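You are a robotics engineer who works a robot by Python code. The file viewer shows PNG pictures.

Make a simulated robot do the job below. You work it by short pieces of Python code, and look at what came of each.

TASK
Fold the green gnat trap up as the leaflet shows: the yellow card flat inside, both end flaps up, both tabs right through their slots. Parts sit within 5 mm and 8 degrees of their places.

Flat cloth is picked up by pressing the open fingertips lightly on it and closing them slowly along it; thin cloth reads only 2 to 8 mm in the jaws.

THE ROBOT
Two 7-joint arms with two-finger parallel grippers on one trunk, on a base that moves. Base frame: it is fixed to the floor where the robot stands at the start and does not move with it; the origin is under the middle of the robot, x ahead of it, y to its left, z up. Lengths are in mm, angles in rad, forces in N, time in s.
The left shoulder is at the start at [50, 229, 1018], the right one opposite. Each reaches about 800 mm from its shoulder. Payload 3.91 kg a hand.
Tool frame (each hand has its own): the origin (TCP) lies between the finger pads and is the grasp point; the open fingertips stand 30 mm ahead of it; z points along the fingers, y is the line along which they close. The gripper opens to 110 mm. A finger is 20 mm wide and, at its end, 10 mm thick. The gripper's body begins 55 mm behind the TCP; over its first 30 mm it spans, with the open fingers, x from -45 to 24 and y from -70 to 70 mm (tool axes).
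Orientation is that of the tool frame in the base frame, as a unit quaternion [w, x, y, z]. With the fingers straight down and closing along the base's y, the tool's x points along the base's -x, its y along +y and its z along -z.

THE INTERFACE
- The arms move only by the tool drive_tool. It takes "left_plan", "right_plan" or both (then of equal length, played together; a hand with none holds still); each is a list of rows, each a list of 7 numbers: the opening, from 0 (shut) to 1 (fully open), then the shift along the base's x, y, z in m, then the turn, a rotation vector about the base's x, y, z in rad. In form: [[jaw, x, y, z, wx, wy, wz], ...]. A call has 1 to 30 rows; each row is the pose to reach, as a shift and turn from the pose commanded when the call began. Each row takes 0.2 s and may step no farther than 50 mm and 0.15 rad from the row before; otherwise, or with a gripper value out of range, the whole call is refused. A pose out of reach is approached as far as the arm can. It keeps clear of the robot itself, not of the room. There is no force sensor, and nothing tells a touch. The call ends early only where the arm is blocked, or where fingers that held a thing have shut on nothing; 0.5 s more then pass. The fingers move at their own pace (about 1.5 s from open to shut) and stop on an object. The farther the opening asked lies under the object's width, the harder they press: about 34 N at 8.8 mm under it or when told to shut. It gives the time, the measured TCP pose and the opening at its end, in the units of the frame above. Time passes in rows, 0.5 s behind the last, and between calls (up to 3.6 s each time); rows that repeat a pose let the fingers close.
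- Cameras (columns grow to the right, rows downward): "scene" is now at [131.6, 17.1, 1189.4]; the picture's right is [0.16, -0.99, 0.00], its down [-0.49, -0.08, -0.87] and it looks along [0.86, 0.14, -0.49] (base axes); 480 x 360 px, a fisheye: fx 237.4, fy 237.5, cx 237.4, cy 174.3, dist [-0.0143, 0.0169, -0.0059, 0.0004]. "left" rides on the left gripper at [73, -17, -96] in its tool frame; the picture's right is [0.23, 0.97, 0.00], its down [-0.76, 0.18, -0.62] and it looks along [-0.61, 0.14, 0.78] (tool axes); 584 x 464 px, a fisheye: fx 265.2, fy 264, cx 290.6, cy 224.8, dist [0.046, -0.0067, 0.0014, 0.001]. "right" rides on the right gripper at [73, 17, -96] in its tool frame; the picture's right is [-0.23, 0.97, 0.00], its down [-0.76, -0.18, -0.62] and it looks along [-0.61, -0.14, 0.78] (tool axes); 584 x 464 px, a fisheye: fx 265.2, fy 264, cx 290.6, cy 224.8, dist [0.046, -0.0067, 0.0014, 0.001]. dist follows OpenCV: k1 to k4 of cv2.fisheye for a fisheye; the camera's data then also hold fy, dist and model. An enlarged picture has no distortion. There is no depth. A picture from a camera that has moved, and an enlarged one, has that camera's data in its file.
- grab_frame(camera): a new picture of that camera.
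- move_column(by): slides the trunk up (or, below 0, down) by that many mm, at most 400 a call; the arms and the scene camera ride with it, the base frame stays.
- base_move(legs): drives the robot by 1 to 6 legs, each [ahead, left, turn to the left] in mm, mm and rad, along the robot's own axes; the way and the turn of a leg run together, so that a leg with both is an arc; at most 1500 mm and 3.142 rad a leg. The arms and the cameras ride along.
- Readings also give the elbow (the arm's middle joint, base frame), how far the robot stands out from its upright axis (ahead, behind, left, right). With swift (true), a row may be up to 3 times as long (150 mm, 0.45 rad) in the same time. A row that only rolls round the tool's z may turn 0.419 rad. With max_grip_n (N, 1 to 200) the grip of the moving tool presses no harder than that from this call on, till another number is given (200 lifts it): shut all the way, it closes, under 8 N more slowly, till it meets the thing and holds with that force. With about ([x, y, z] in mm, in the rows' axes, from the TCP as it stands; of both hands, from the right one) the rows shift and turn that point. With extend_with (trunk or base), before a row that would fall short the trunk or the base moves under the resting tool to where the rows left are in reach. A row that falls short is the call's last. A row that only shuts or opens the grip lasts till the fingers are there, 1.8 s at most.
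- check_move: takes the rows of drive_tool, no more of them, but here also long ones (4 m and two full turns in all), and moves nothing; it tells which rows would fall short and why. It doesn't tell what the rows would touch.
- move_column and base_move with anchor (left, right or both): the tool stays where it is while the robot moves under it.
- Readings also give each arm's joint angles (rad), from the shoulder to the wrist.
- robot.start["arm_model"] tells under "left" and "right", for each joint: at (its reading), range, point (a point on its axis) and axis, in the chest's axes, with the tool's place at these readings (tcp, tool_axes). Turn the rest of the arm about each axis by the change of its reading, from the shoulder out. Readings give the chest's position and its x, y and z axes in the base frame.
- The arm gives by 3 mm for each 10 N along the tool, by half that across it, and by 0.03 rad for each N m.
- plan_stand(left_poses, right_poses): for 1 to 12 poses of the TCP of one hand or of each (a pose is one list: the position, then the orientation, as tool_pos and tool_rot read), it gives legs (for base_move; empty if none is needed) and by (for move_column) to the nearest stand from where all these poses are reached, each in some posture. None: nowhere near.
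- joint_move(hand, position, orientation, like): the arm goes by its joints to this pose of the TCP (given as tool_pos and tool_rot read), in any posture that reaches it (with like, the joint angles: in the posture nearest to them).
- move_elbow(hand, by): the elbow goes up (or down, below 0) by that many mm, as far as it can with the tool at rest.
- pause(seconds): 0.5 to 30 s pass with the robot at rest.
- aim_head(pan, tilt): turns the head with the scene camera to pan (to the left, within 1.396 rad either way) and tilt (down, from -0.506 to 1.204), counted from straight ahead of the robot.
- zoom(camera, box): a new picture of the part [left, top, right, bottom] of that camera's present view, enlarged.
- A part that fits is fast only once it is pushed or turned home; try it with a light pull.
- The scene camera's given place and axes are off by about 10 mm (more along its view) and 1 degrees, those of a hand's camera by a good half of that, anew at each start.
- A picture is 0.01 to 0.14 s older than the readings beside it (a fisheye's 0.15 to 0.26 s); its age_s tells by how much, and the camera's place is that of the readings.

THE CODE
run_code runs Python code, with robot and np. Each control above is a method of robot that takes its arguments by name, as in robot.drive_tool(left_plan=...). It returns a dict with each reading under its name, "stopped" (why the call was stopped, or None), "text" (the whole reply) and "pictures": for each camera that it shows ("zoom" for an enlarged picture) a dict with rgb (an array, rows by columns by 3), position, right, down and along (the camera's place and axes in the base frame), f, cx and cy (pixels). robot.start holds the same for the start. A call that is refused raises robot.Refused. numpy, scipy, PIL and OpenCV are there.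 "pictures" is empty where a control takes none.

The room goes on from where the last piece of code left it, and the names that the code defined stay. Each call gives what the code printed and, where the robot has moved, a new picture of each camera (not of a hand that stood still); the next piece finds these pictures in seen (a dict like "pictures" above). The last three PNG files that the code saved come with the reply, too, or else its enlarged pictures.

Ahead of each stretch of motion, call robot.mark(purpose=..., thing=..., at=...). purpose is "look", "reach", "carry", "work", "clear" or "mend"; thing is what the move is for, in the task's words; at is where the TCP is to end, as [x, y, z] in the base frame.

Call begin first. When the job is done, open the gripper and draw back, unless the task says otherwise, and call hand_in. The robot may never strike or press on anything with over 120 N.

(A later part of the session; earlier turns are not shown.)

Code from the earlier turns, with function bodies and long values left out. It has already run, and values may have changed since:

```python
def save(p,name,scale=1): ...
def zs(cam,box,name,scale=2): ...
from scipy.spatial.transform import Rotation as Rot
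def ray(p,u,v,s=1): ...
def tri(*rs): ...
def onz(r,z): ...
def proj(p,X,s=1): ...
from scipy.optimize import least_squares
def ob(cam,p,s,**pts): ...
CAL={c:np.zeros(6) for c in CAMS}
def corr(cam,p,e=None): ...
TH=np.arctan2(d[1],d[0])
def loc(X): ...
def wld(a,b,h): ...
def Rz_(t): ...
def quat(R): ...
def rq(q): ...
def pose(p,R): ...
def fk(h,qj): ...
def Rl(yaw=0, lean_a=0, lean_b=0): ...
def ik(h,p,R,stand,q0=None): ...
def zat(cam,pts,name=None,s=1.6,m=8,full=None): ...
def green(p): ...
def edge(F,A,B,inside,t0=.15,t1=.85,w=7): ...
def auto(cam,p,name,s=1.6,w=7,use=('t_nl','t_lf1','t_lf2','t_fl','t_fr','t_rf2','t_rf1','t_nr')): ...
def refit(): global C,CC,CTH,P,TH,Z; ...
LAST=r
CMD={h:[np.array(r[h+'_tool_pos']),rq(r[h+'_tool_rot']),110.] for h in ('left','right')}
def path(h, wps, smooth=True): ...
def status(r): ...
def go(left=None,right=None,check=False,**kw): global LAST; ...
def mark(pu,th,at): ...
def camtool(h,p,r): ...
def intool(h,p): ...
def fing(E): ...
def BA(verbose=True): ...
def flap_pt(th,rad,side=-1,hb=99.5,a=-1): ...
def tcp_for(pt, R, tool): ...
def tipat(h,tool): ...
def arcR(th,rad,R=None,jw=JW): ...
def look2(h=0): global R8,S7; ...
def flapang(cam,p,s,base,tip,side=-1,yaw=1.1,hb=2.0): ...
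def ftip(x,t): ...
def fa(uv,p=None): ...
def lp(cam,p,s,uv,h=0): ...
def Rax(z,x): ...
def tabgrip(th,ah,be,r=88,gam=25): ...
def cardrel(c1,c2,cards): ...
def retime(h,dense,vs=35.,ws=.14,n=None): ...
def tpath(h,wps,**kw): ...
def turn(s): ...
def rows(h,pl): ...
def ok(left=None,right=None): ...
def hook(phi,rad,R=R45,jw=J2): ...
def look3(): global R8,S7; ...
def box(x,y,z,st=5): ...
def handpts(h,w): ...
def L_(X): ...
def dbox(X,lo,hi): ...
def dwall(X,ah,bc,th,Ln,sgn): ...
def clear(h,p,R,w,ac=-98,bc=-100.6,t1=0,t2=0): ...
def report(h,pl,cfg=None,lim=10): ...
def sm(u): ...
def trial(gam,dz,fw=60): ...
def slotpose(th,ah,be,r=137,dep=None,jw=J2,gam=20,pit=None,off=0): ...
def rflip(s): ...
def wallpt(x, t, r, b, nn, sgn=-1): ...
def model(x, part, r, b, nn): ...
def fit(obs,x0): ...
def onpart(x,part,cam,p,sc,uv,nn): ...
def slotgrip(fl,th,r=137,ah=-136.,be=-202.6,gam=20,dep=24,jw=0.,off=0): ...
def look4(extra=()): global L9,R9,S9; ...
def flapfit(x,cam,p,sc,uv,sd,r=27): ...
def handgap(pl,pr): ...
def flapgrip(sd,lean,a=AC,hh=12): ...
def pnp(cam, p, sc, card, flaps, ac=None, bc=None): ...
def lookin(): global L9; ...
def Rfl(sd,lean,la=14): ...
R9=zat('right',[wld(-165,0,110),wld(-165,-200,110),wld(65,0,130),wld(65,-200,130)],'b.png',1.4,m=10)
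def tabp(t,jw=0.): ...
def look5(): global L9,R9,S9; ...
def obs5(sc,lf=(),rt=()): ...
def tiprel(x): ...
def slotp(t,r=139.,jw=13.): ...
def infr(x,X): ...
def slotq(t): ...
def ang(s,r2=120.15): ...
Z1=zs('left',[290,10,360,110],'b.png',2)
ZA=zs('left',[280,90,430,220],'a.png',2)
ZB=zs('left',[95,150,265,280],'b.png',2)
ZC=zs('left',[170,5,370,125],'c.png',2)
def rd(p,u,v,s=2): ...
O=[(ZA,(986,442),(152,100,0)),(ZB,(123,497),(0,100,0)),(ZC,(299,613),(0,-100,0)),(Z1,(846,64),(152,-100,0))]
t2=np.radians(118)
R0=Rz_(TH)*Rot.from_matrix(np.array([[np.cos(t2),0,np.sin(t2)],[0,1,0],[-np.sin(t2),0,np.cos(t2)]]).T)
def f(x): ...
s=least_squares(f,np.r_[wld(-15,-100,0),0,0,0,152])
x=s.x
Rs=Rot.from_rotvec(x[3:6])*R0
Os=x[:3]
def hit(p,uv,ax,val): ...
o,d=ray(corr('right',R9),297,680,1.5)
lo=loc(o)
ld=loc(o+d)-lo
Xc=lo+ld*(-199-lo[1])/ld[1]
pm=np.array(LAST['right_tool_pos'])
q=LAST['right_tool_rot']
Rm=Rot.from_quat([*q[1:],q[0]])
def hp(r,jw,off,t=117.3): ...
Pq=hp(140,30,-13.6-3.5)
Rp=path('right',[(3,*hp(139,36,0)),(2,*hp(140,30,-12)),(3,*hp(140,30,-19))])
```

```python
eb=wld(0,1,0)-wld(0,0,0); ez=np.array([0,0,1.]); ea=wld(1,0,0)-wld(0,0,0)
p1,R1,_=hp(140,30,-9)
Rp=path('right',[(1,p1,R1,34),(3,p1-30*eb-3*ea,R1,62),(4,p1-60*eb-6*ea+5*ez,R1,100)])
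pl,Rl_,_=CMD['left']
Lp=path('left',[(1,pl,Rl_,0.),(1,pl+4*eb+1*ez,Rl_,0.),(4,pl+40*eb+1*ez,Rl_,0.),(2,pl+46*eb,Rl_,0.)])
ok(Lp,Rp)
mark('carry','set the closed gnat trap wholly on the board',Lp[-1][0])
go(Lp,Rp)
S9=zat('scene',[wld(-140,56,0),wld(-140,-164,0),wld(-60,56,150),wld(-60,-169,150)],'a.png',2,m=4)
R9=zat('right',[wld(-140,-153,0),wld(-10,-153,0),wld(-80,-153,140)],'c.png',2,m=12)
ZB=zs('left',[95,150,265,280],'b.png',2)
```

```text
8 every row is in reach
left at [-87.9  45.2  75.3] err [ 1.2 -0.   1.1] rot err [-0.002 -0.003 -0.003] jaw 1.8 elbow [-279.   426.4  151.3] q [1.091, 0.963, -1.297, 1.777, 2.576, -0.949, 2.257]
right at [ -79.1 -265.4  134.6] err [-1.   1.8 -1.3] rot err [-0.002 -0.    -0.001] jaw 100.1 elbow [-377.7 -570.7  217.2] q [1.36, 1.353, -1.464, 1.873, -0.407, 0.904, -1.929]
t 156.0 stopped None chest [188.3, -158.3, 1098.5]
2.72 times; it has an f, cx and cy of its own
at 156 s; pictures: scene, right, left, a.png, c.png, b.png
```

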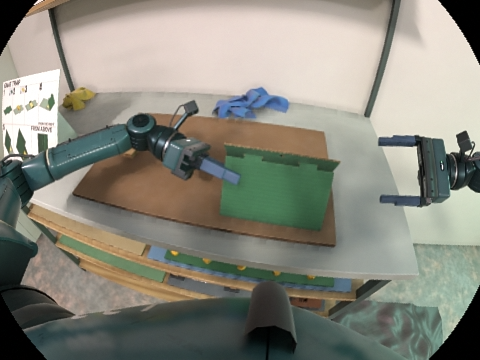

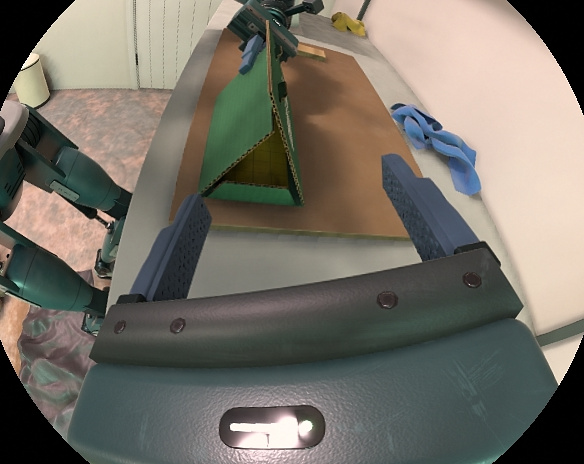

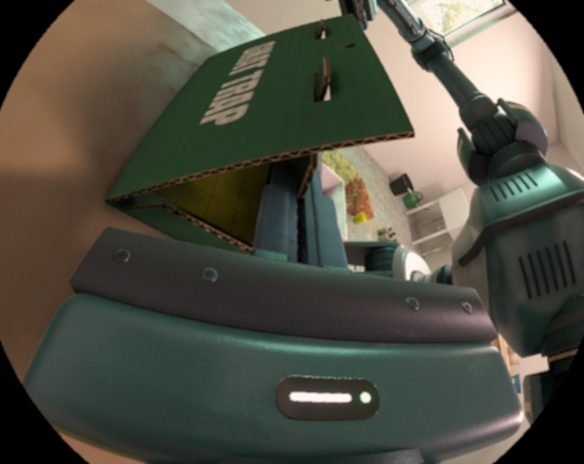

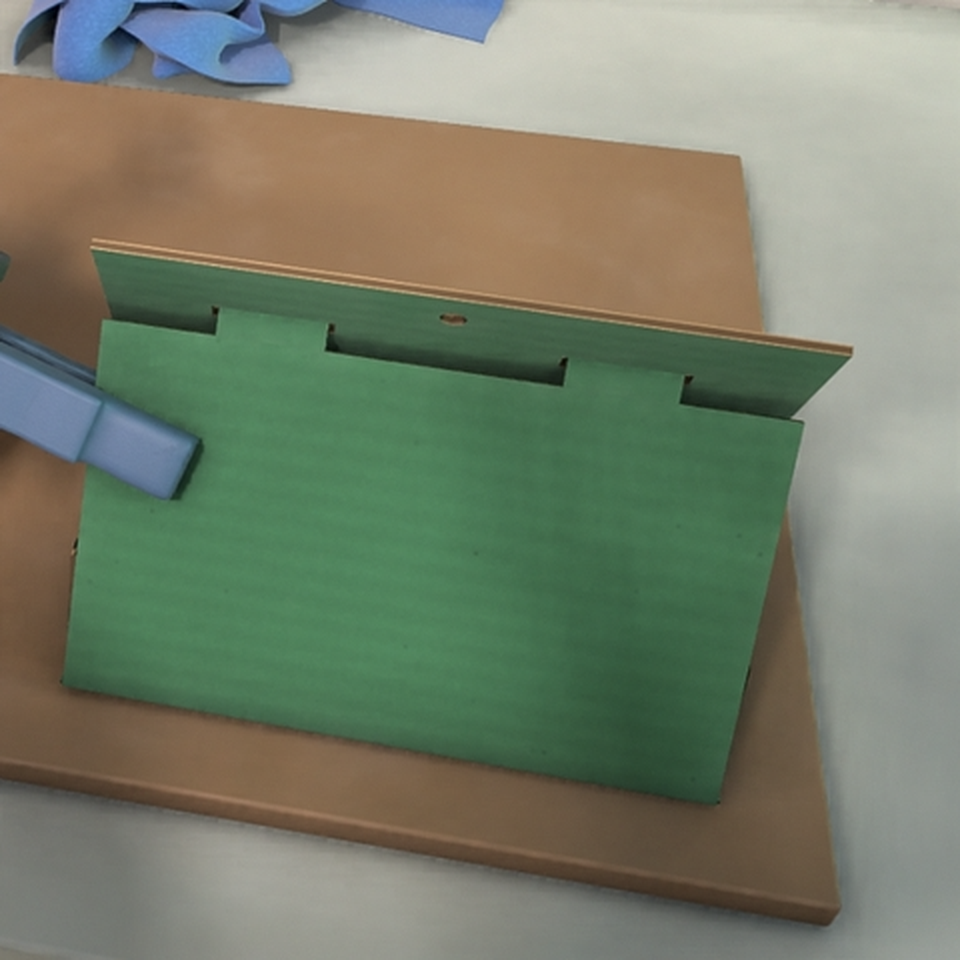

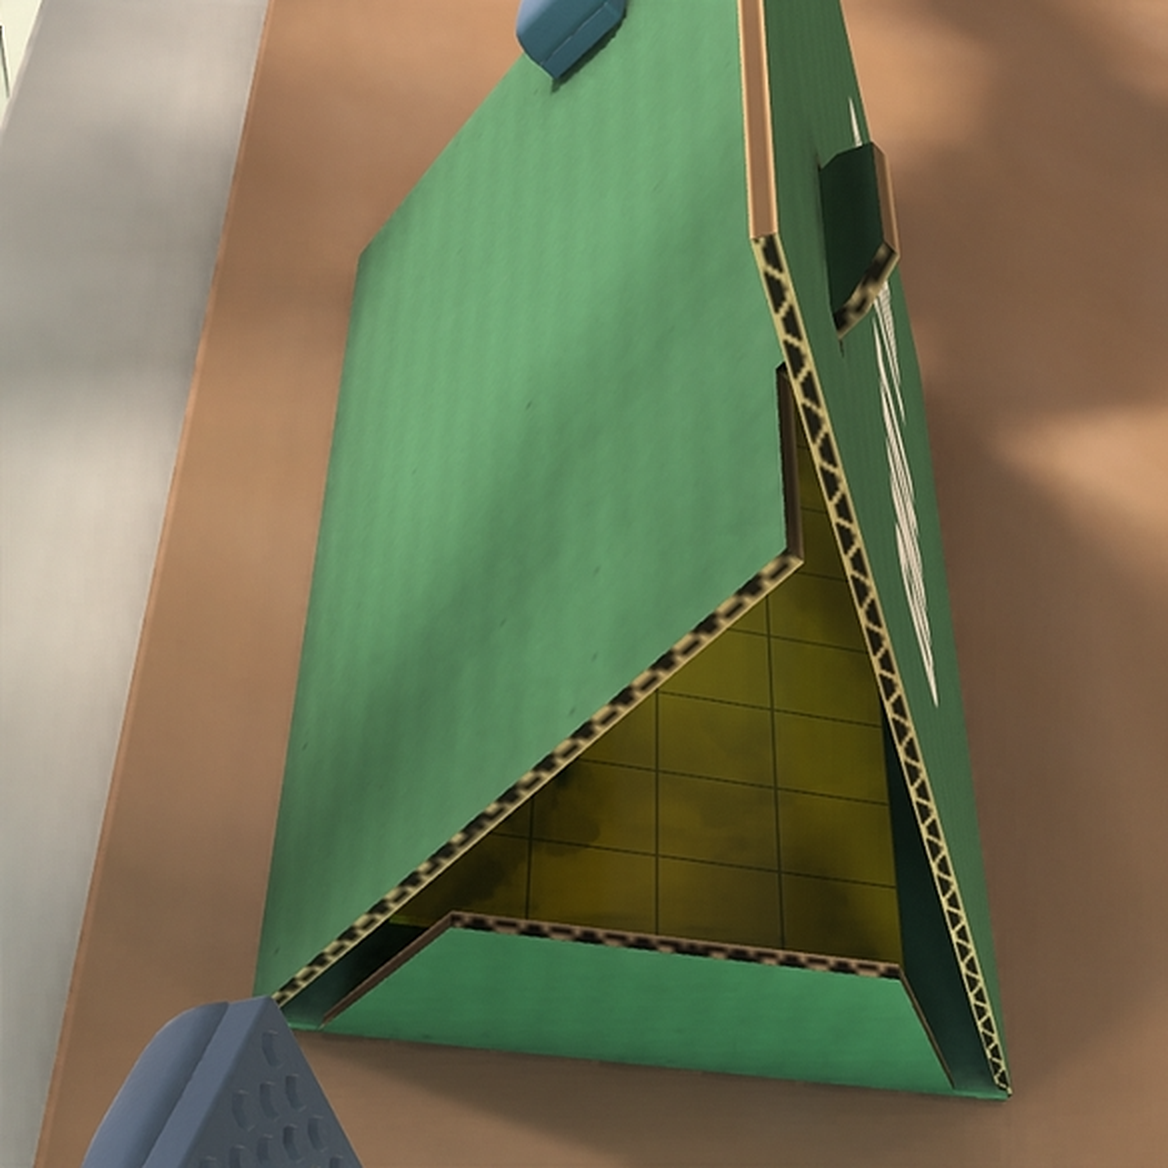

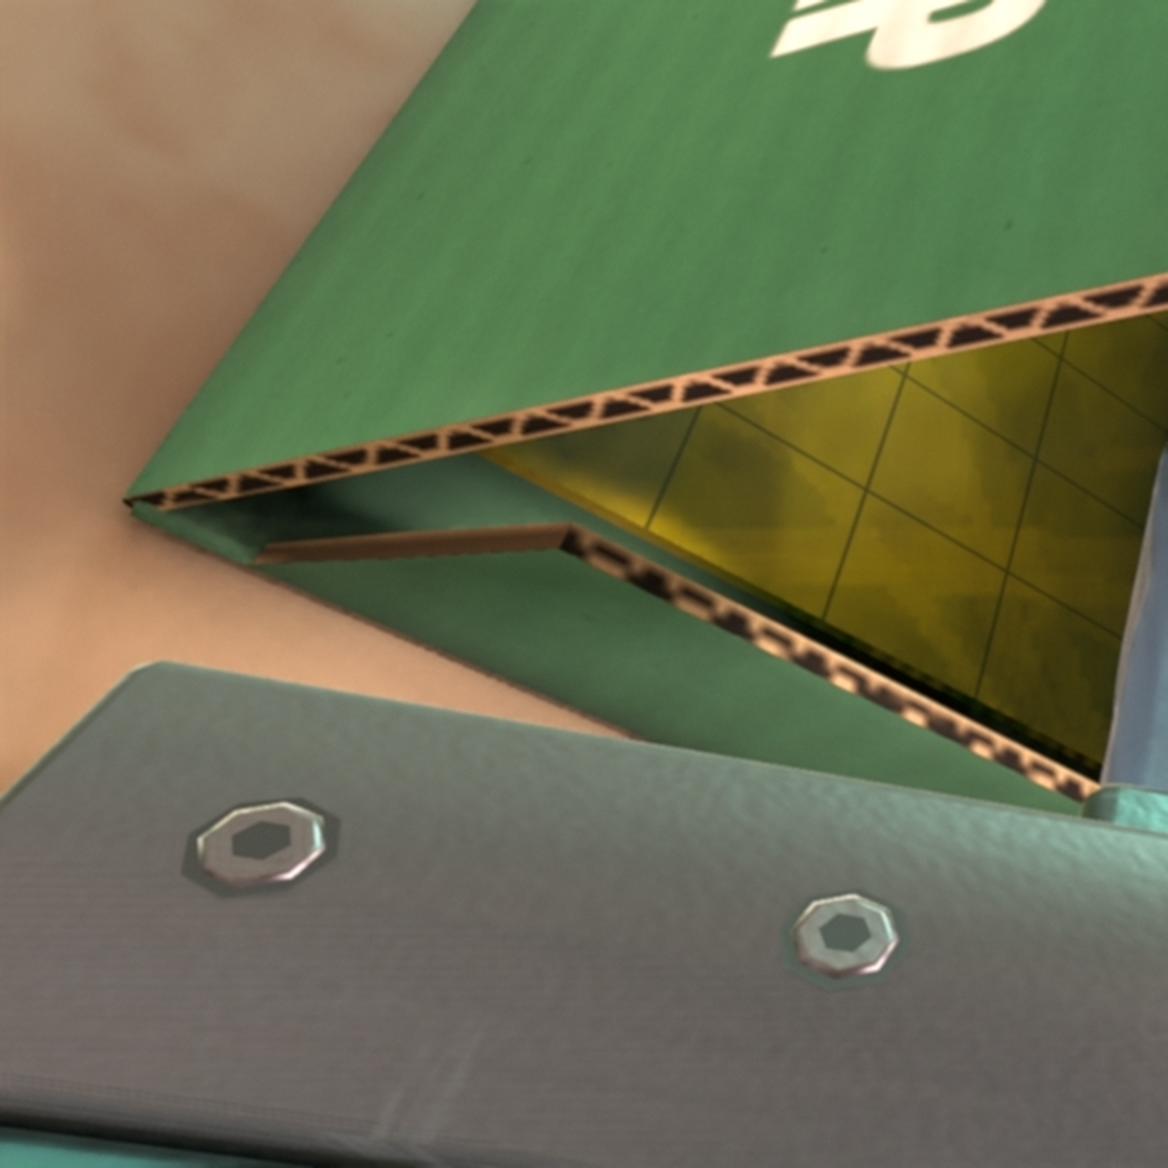

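```python
pl,Rl_,_=CMD['left']; tz=Rl_.apply([0,0,1])
p0=pl-0.8*ez
Lp=path('left',[(1,p0,Rl_,13.),(2,p0,Rl_,13.),(1,p0+6*eb,Rl_,13.),(2,p0+42*eb+4*ez,Rl_,13.),(4,p0+115*eb+40*ez+12*ea,Rl_,80.)])
ok(Lp,None)
mark('clear','let go of the gnat trap',Lp[-1][0])
go(Lp,None)
S9=zat('scene',[wld(-140,56,0),wld(-140,-164,0),wld(-60,56,150),wld(-60,-169,150)],'a.png',2,m=4)
L9=zat('left',[wld(-140,47,0),wld(-10,47,0),wld(-80,47,140),wld(-80,-153,140)],'b.png',2,m=12)
R9=zat('right',[wld(-140,-153,0),wld(-10,-153,0),wld(-80,-153,140)],'c.png',2,m=12)
```

```text
10 every row is in reach
left at [-76.9 160.4 114.7] err [0.3 0.2 1.3] rot err [-0.001  0.004  0.002] jaw 80.5 elbow [-322.5  460.8  179.1] q [1.124, 1.162, -1.223, 1.648, 2.705, -1.265, 2.187]
right at [ -79.2 -265.5  134.8] err [-1.1  1.7 -1.1] rot err [-0.001  0.    -0.002] jaw 100.1 elbow [-376.7 -571.3  220.3] q [1.36, 1.351, -1.464, 1.873, -0.407, 0.904, -1.929]
t 158.7 stopped None chest [188.8, -157.2, 1100.1]
at 159 s; pictures: scene, left, a.png, b.png, c.png
```

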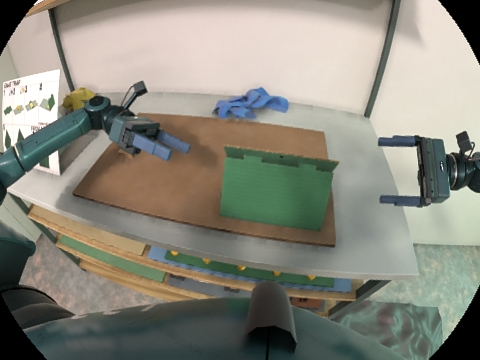

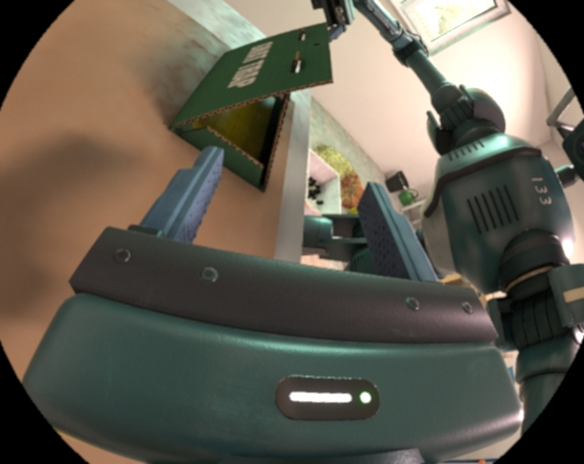

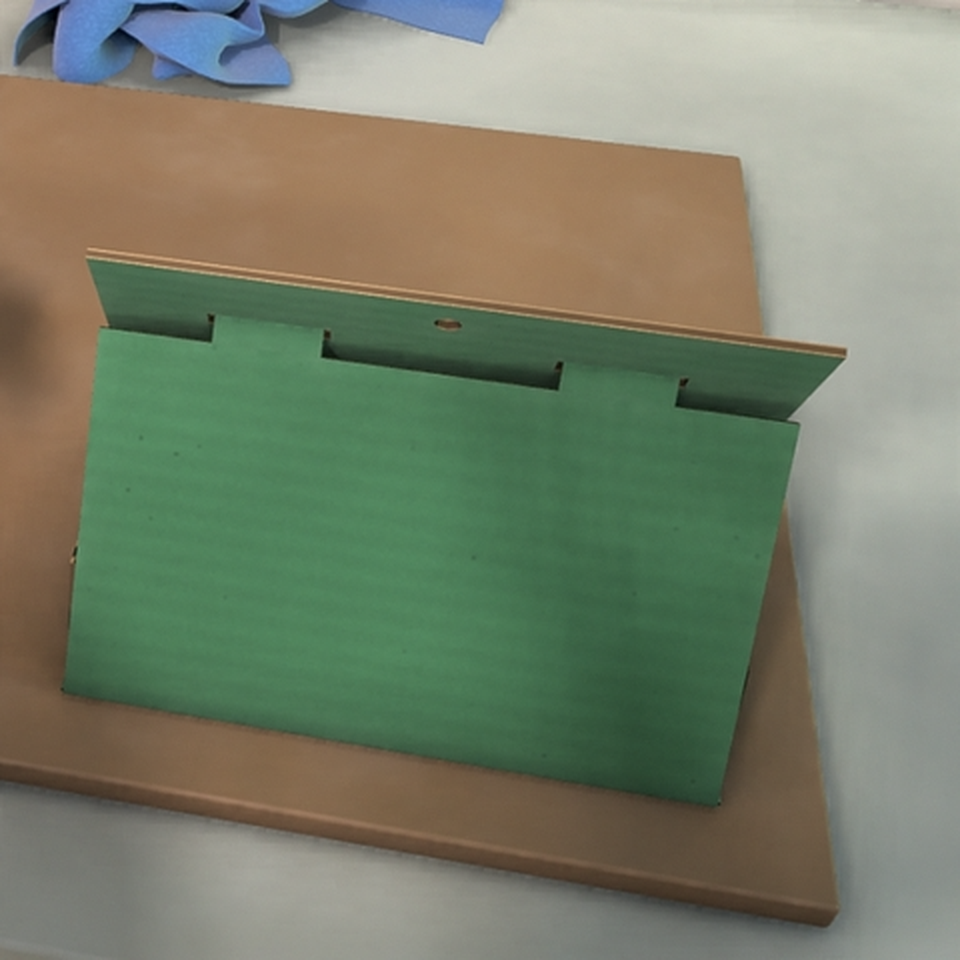

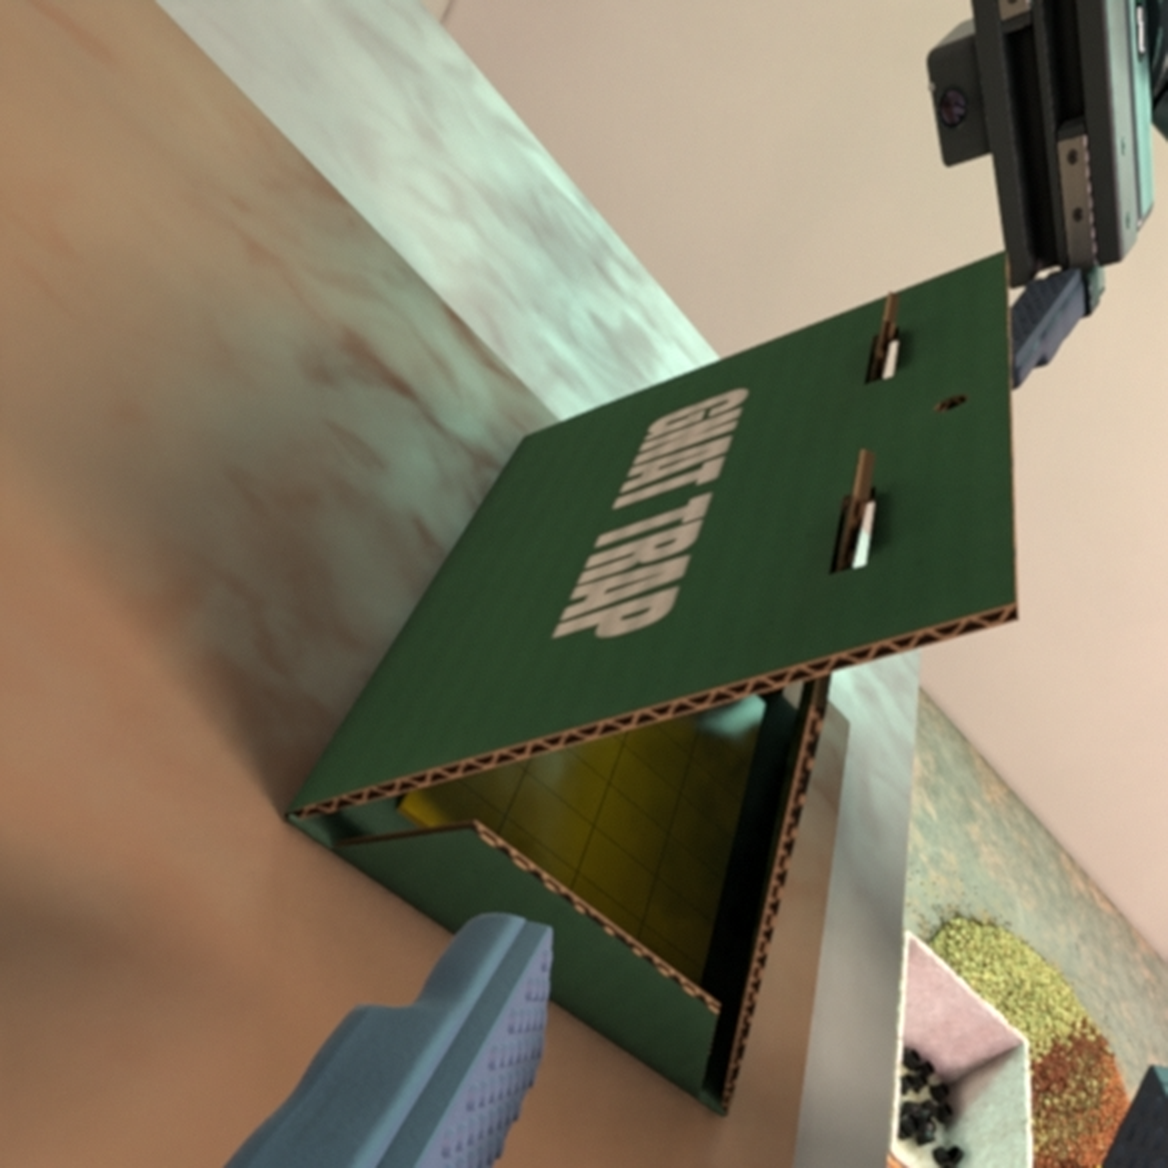

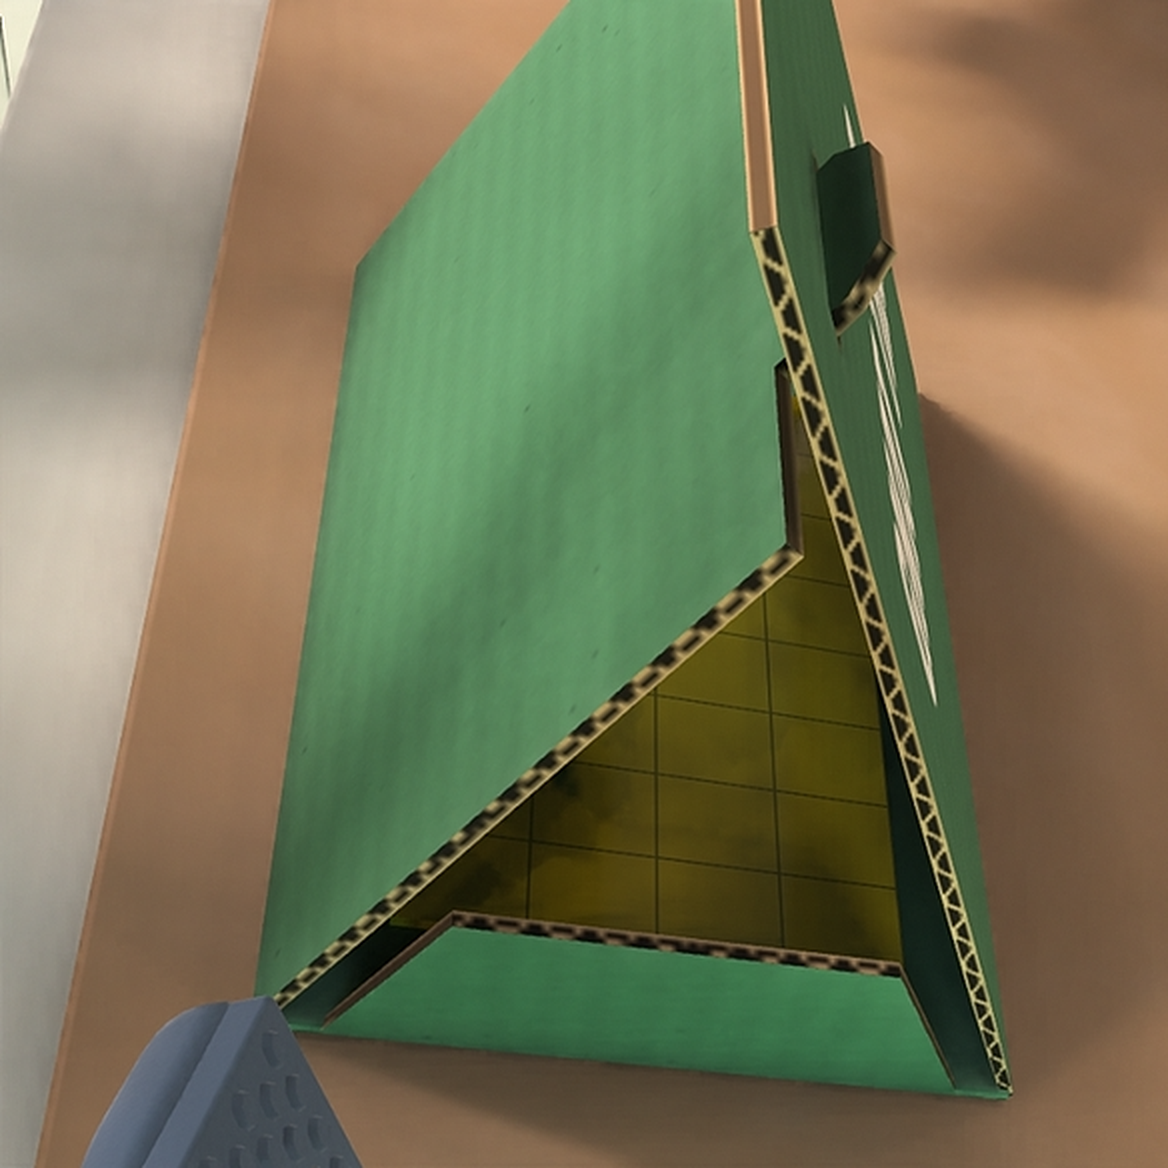

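```python
T=1.37
def P_(y,part,r,b,nn): return model(np.array([-135,-53,0,y[0],0,y[1],0]),part,r,b,nn)
def flap(y,sd,r,nn):
    t=y[2] if sd>0 else y[3]; Hf=y[4]
    return P_(y,'floor',60+r*y[5],sd*(100+Hf*np.cos(t)-nn*np.sin(t)),Hf*np.sin(t)+nn*np.cos(t))
OB={'scene':(S9,[(('tab',0,100,-T),(64,690)),(('tab',0,-100,-T),(720,804)),(('tab',116,100,-T),(100,328)),(('tab',116,-100,-T),(799,423)),(('slot',152.2,100,T),(86,257)),(('slot',152.2,-100,T),(846,358))],[((1,-1,-T),(70,562))]),
'left':(L9,[(('slot',0,100,-T),(287,813)),(('slot',0,-100,-T),(524,436)),(('slot',152.2,-100,-T),(1004,252)),(('slot',152.2,100,-T),(1015,604)),(('tab',0,100,-T),(728,1112))],[((1,1,T),(477,821)),((1,-1,T),(721,1004)),((1,-1,-T),(718,1015))]),
'right':(R9,[(('slot',152.2,-100,T),(751,230)),(('slot',152.2,-100,-T),(777,227)),(('tab',116,-100,-T),(787,544)),(('tab',116,-100,T),(803,556)),(('slot',0,-100,-T),(1013,1091)),(('tab',0,100,-T),(357,266))],[((-1,-1,T),(453,911)),((-1,-1,-T),(453,926)),((-1,1,T),(902,963)),((-1,1,-T),(903,978))])}
cams=list(OB)
def cp(y,i): return corr(cams[i],OB[cams[i]][0],CAL[cams[i]]+y[6+6*i:12+6*i])
def f(y):
    res=[]
    for i,c in enumerate(cams):
        p=cp(y,i)
        for a,uv in OB[c][1]: res+=list(proj(p,P_(y,*a),2)-uv)
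        for a,uv in OB[c][2]: res+=list(proj(p,flap(y,*a),2)-uv)
        e=y[6+6*i:12+6*i]; res+=list(e[:3]/3)+list(e[3:]/.01)
    return np.array(res)
s=least_squares(f,np.r_[np.radians([122,117.5,87,87]),30,33,np.zeros(18)]); y=s.x
print('tab wall, slot wall, left flap, right flap',np.degrees(y[:4]).round(1),'flap height, half top',y[4:6].round(1),'rms px',np.sqrt((s.fun**2).mean()).round(2))
def onfloor(i,uv,nn=3.):
    return least_squares(lambda v:proj(cp(y,i),P_(y,'floor',v[0],v[1],nn),2)-uv,[60,0]).x.round(1)-[60,0]
print('left cam: card corner',onfloor(1,(399,804)),'near edge',onfloor(1,(704,975)),onfloor(1,(755,750)))
print('right cam: card corner',onfloor(2,(392,923)),'far edge',onfloor(2,(902,955)),onfloor(2,(880,728)))
print('grid',[onfloor(2,uv) for uv in [(657,857),(779,872),(529,841),(657,774),(656,695)]])
zs('left',[285,20,320,82],'a.png',1.5)
zs('scene',[40,70,400,260],'b.png',2)
```

```text
tab wall, slot wall, left flap, right flap [121.8 117.4  84.8  85.4] flap height, half top [30.2 33.2] rms px 0.87
left cam: card corner [44.  79.9] near edge [-42.6  62.4] [-43.  -51.5]
right cam: card corner [-42.  -81.1] far edge [ 42.9 -74.8] [ 43.3 -18.4]
grid [array([  0.4, -59.3]), array([ 21.8, -59. ]), array([-21.2, -59.5]), array([  0.6, -39.3]), array([  0.6, -19. ])]
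6.15 times; it has an f, cx and cy of its own
0.96 times; it has an f, cx and cy of its own
at 159 s; pictures: a.png, b.png
```

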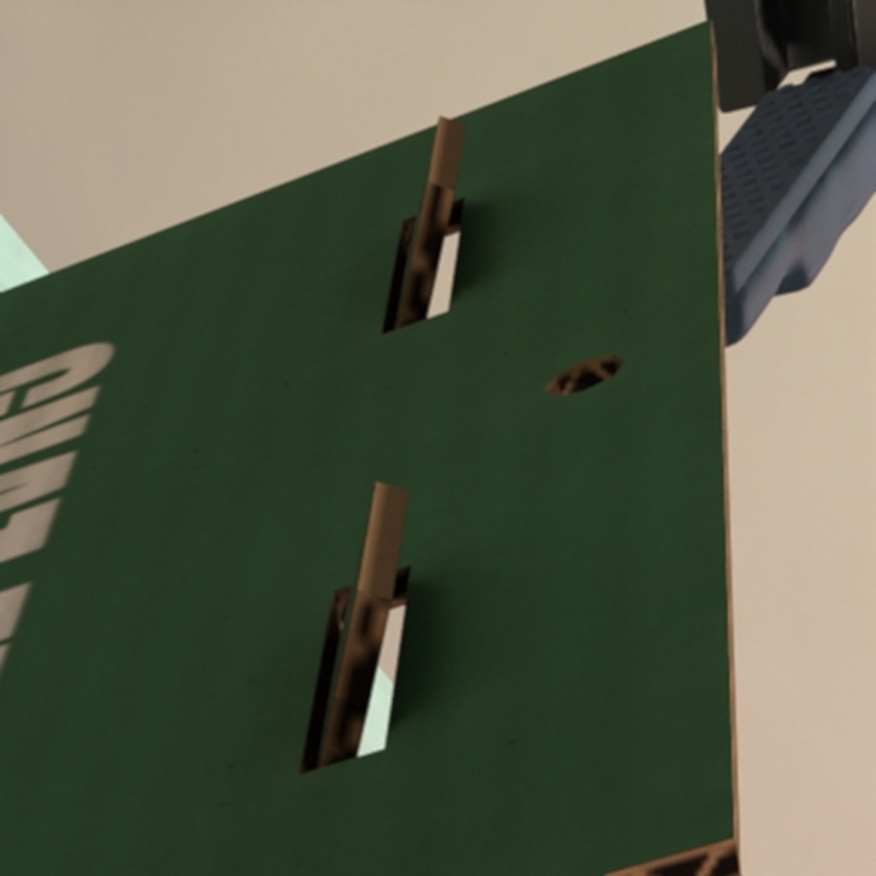

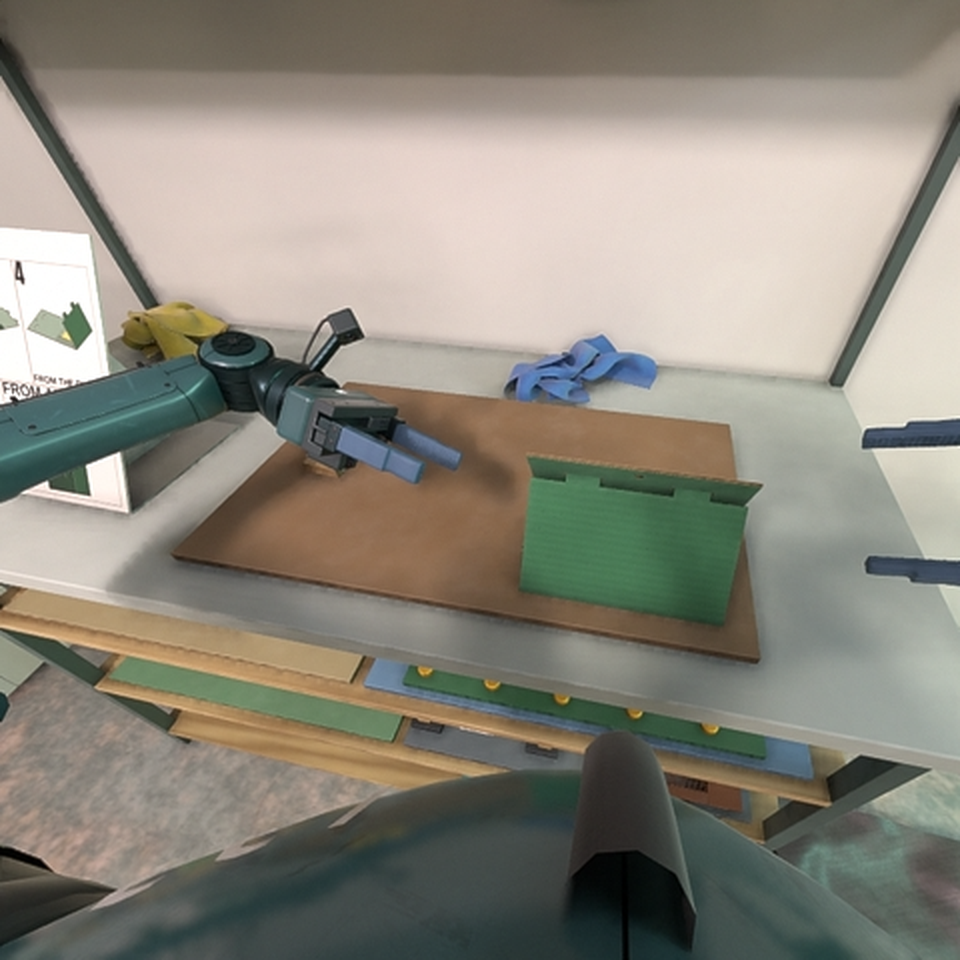

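```python
FL=zat('scene',[wld(-138,47,0),wld(-95,47,36)],'a.png',2,m=5)
FR=zat('scene',[wld(-138,-153,0),wld(-95,-153,36)],'b.png',2,m=5)
FC=zat('right',[wld(-50,-153,34),wld(-12,-153,0)],'c.png',2,m=8)
print(loc(FL['position']),FL['f'],FR['f'])
e0=CAL['scene']+y[6:12]
for p,sd in ((FL,1),(FR,-1)):
    q=corr('scene',p,e0)
    print('wall edge',proj(q,P_(y,'tab',0,sd*100,-T),2).round(0),proj(q,P_(y,'tab',45,sd*100,-T),2).round(0))
    for t in (82,85,88,90):
        yy=y.copy(); yy[2:4]=np.radians(t); print(t,proj(q,flap(yy,sd,-1,-T),2).round(0))
```

```text
[-388.5  -27.5  379.7] 1790.6 1790.6
wall edge [463. 674.] [495. 342.]
82 [465. 357.]
85 [476. 358.]
88 [488. 359.]
90 [496. 360.]
wall edge [462. 694.] [537. 346.]
82 [560. 372.]
85 [547. 368.]
88 [534. 365.]
90 [525. 364.]
at 159 s; pictures: a.png, b.png, c.png
```

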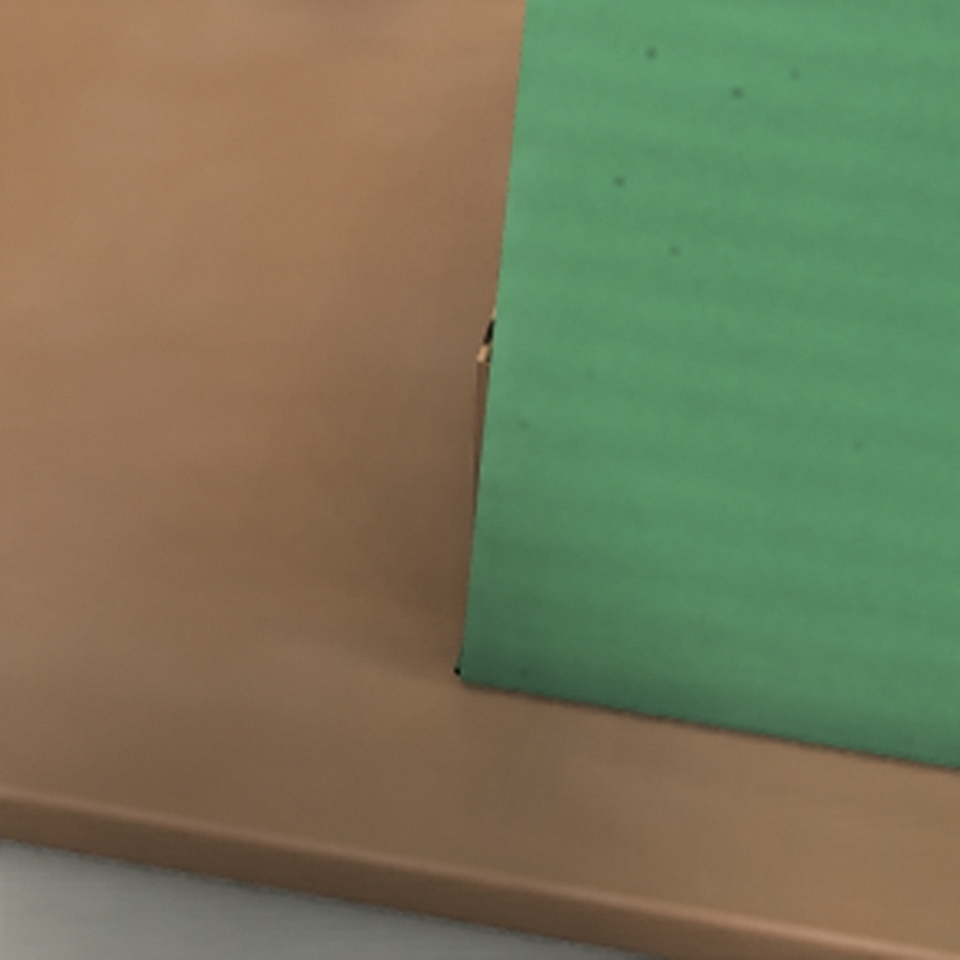

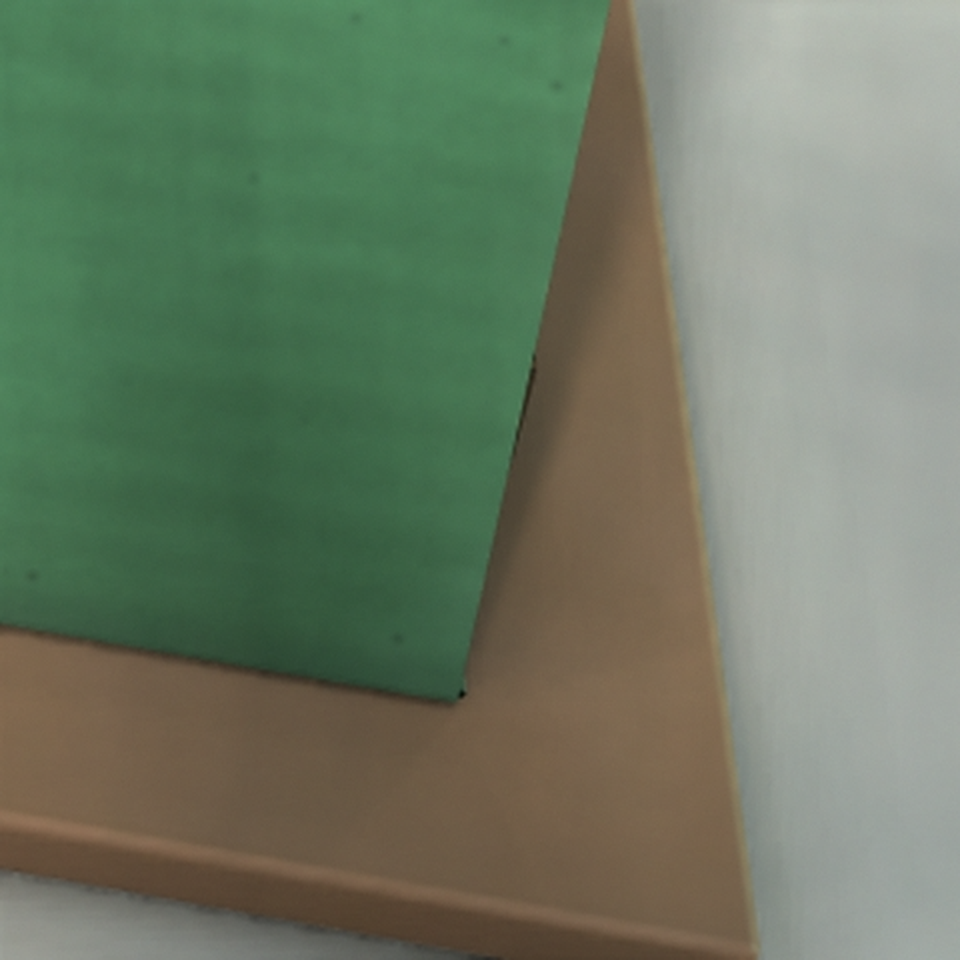

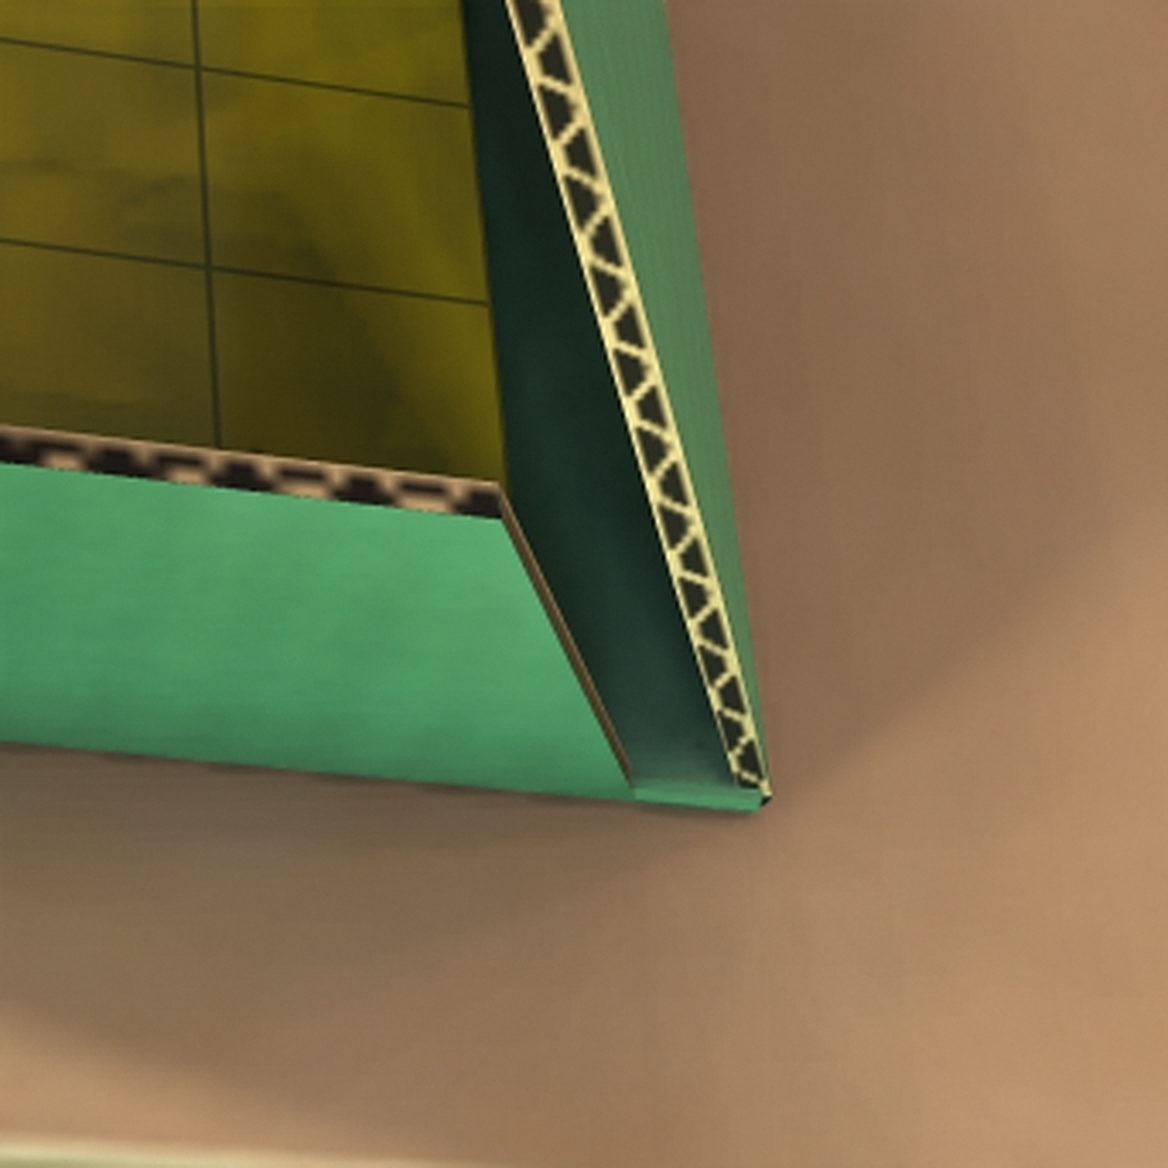

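Request:
hand_in()

```text
Handed in.
```

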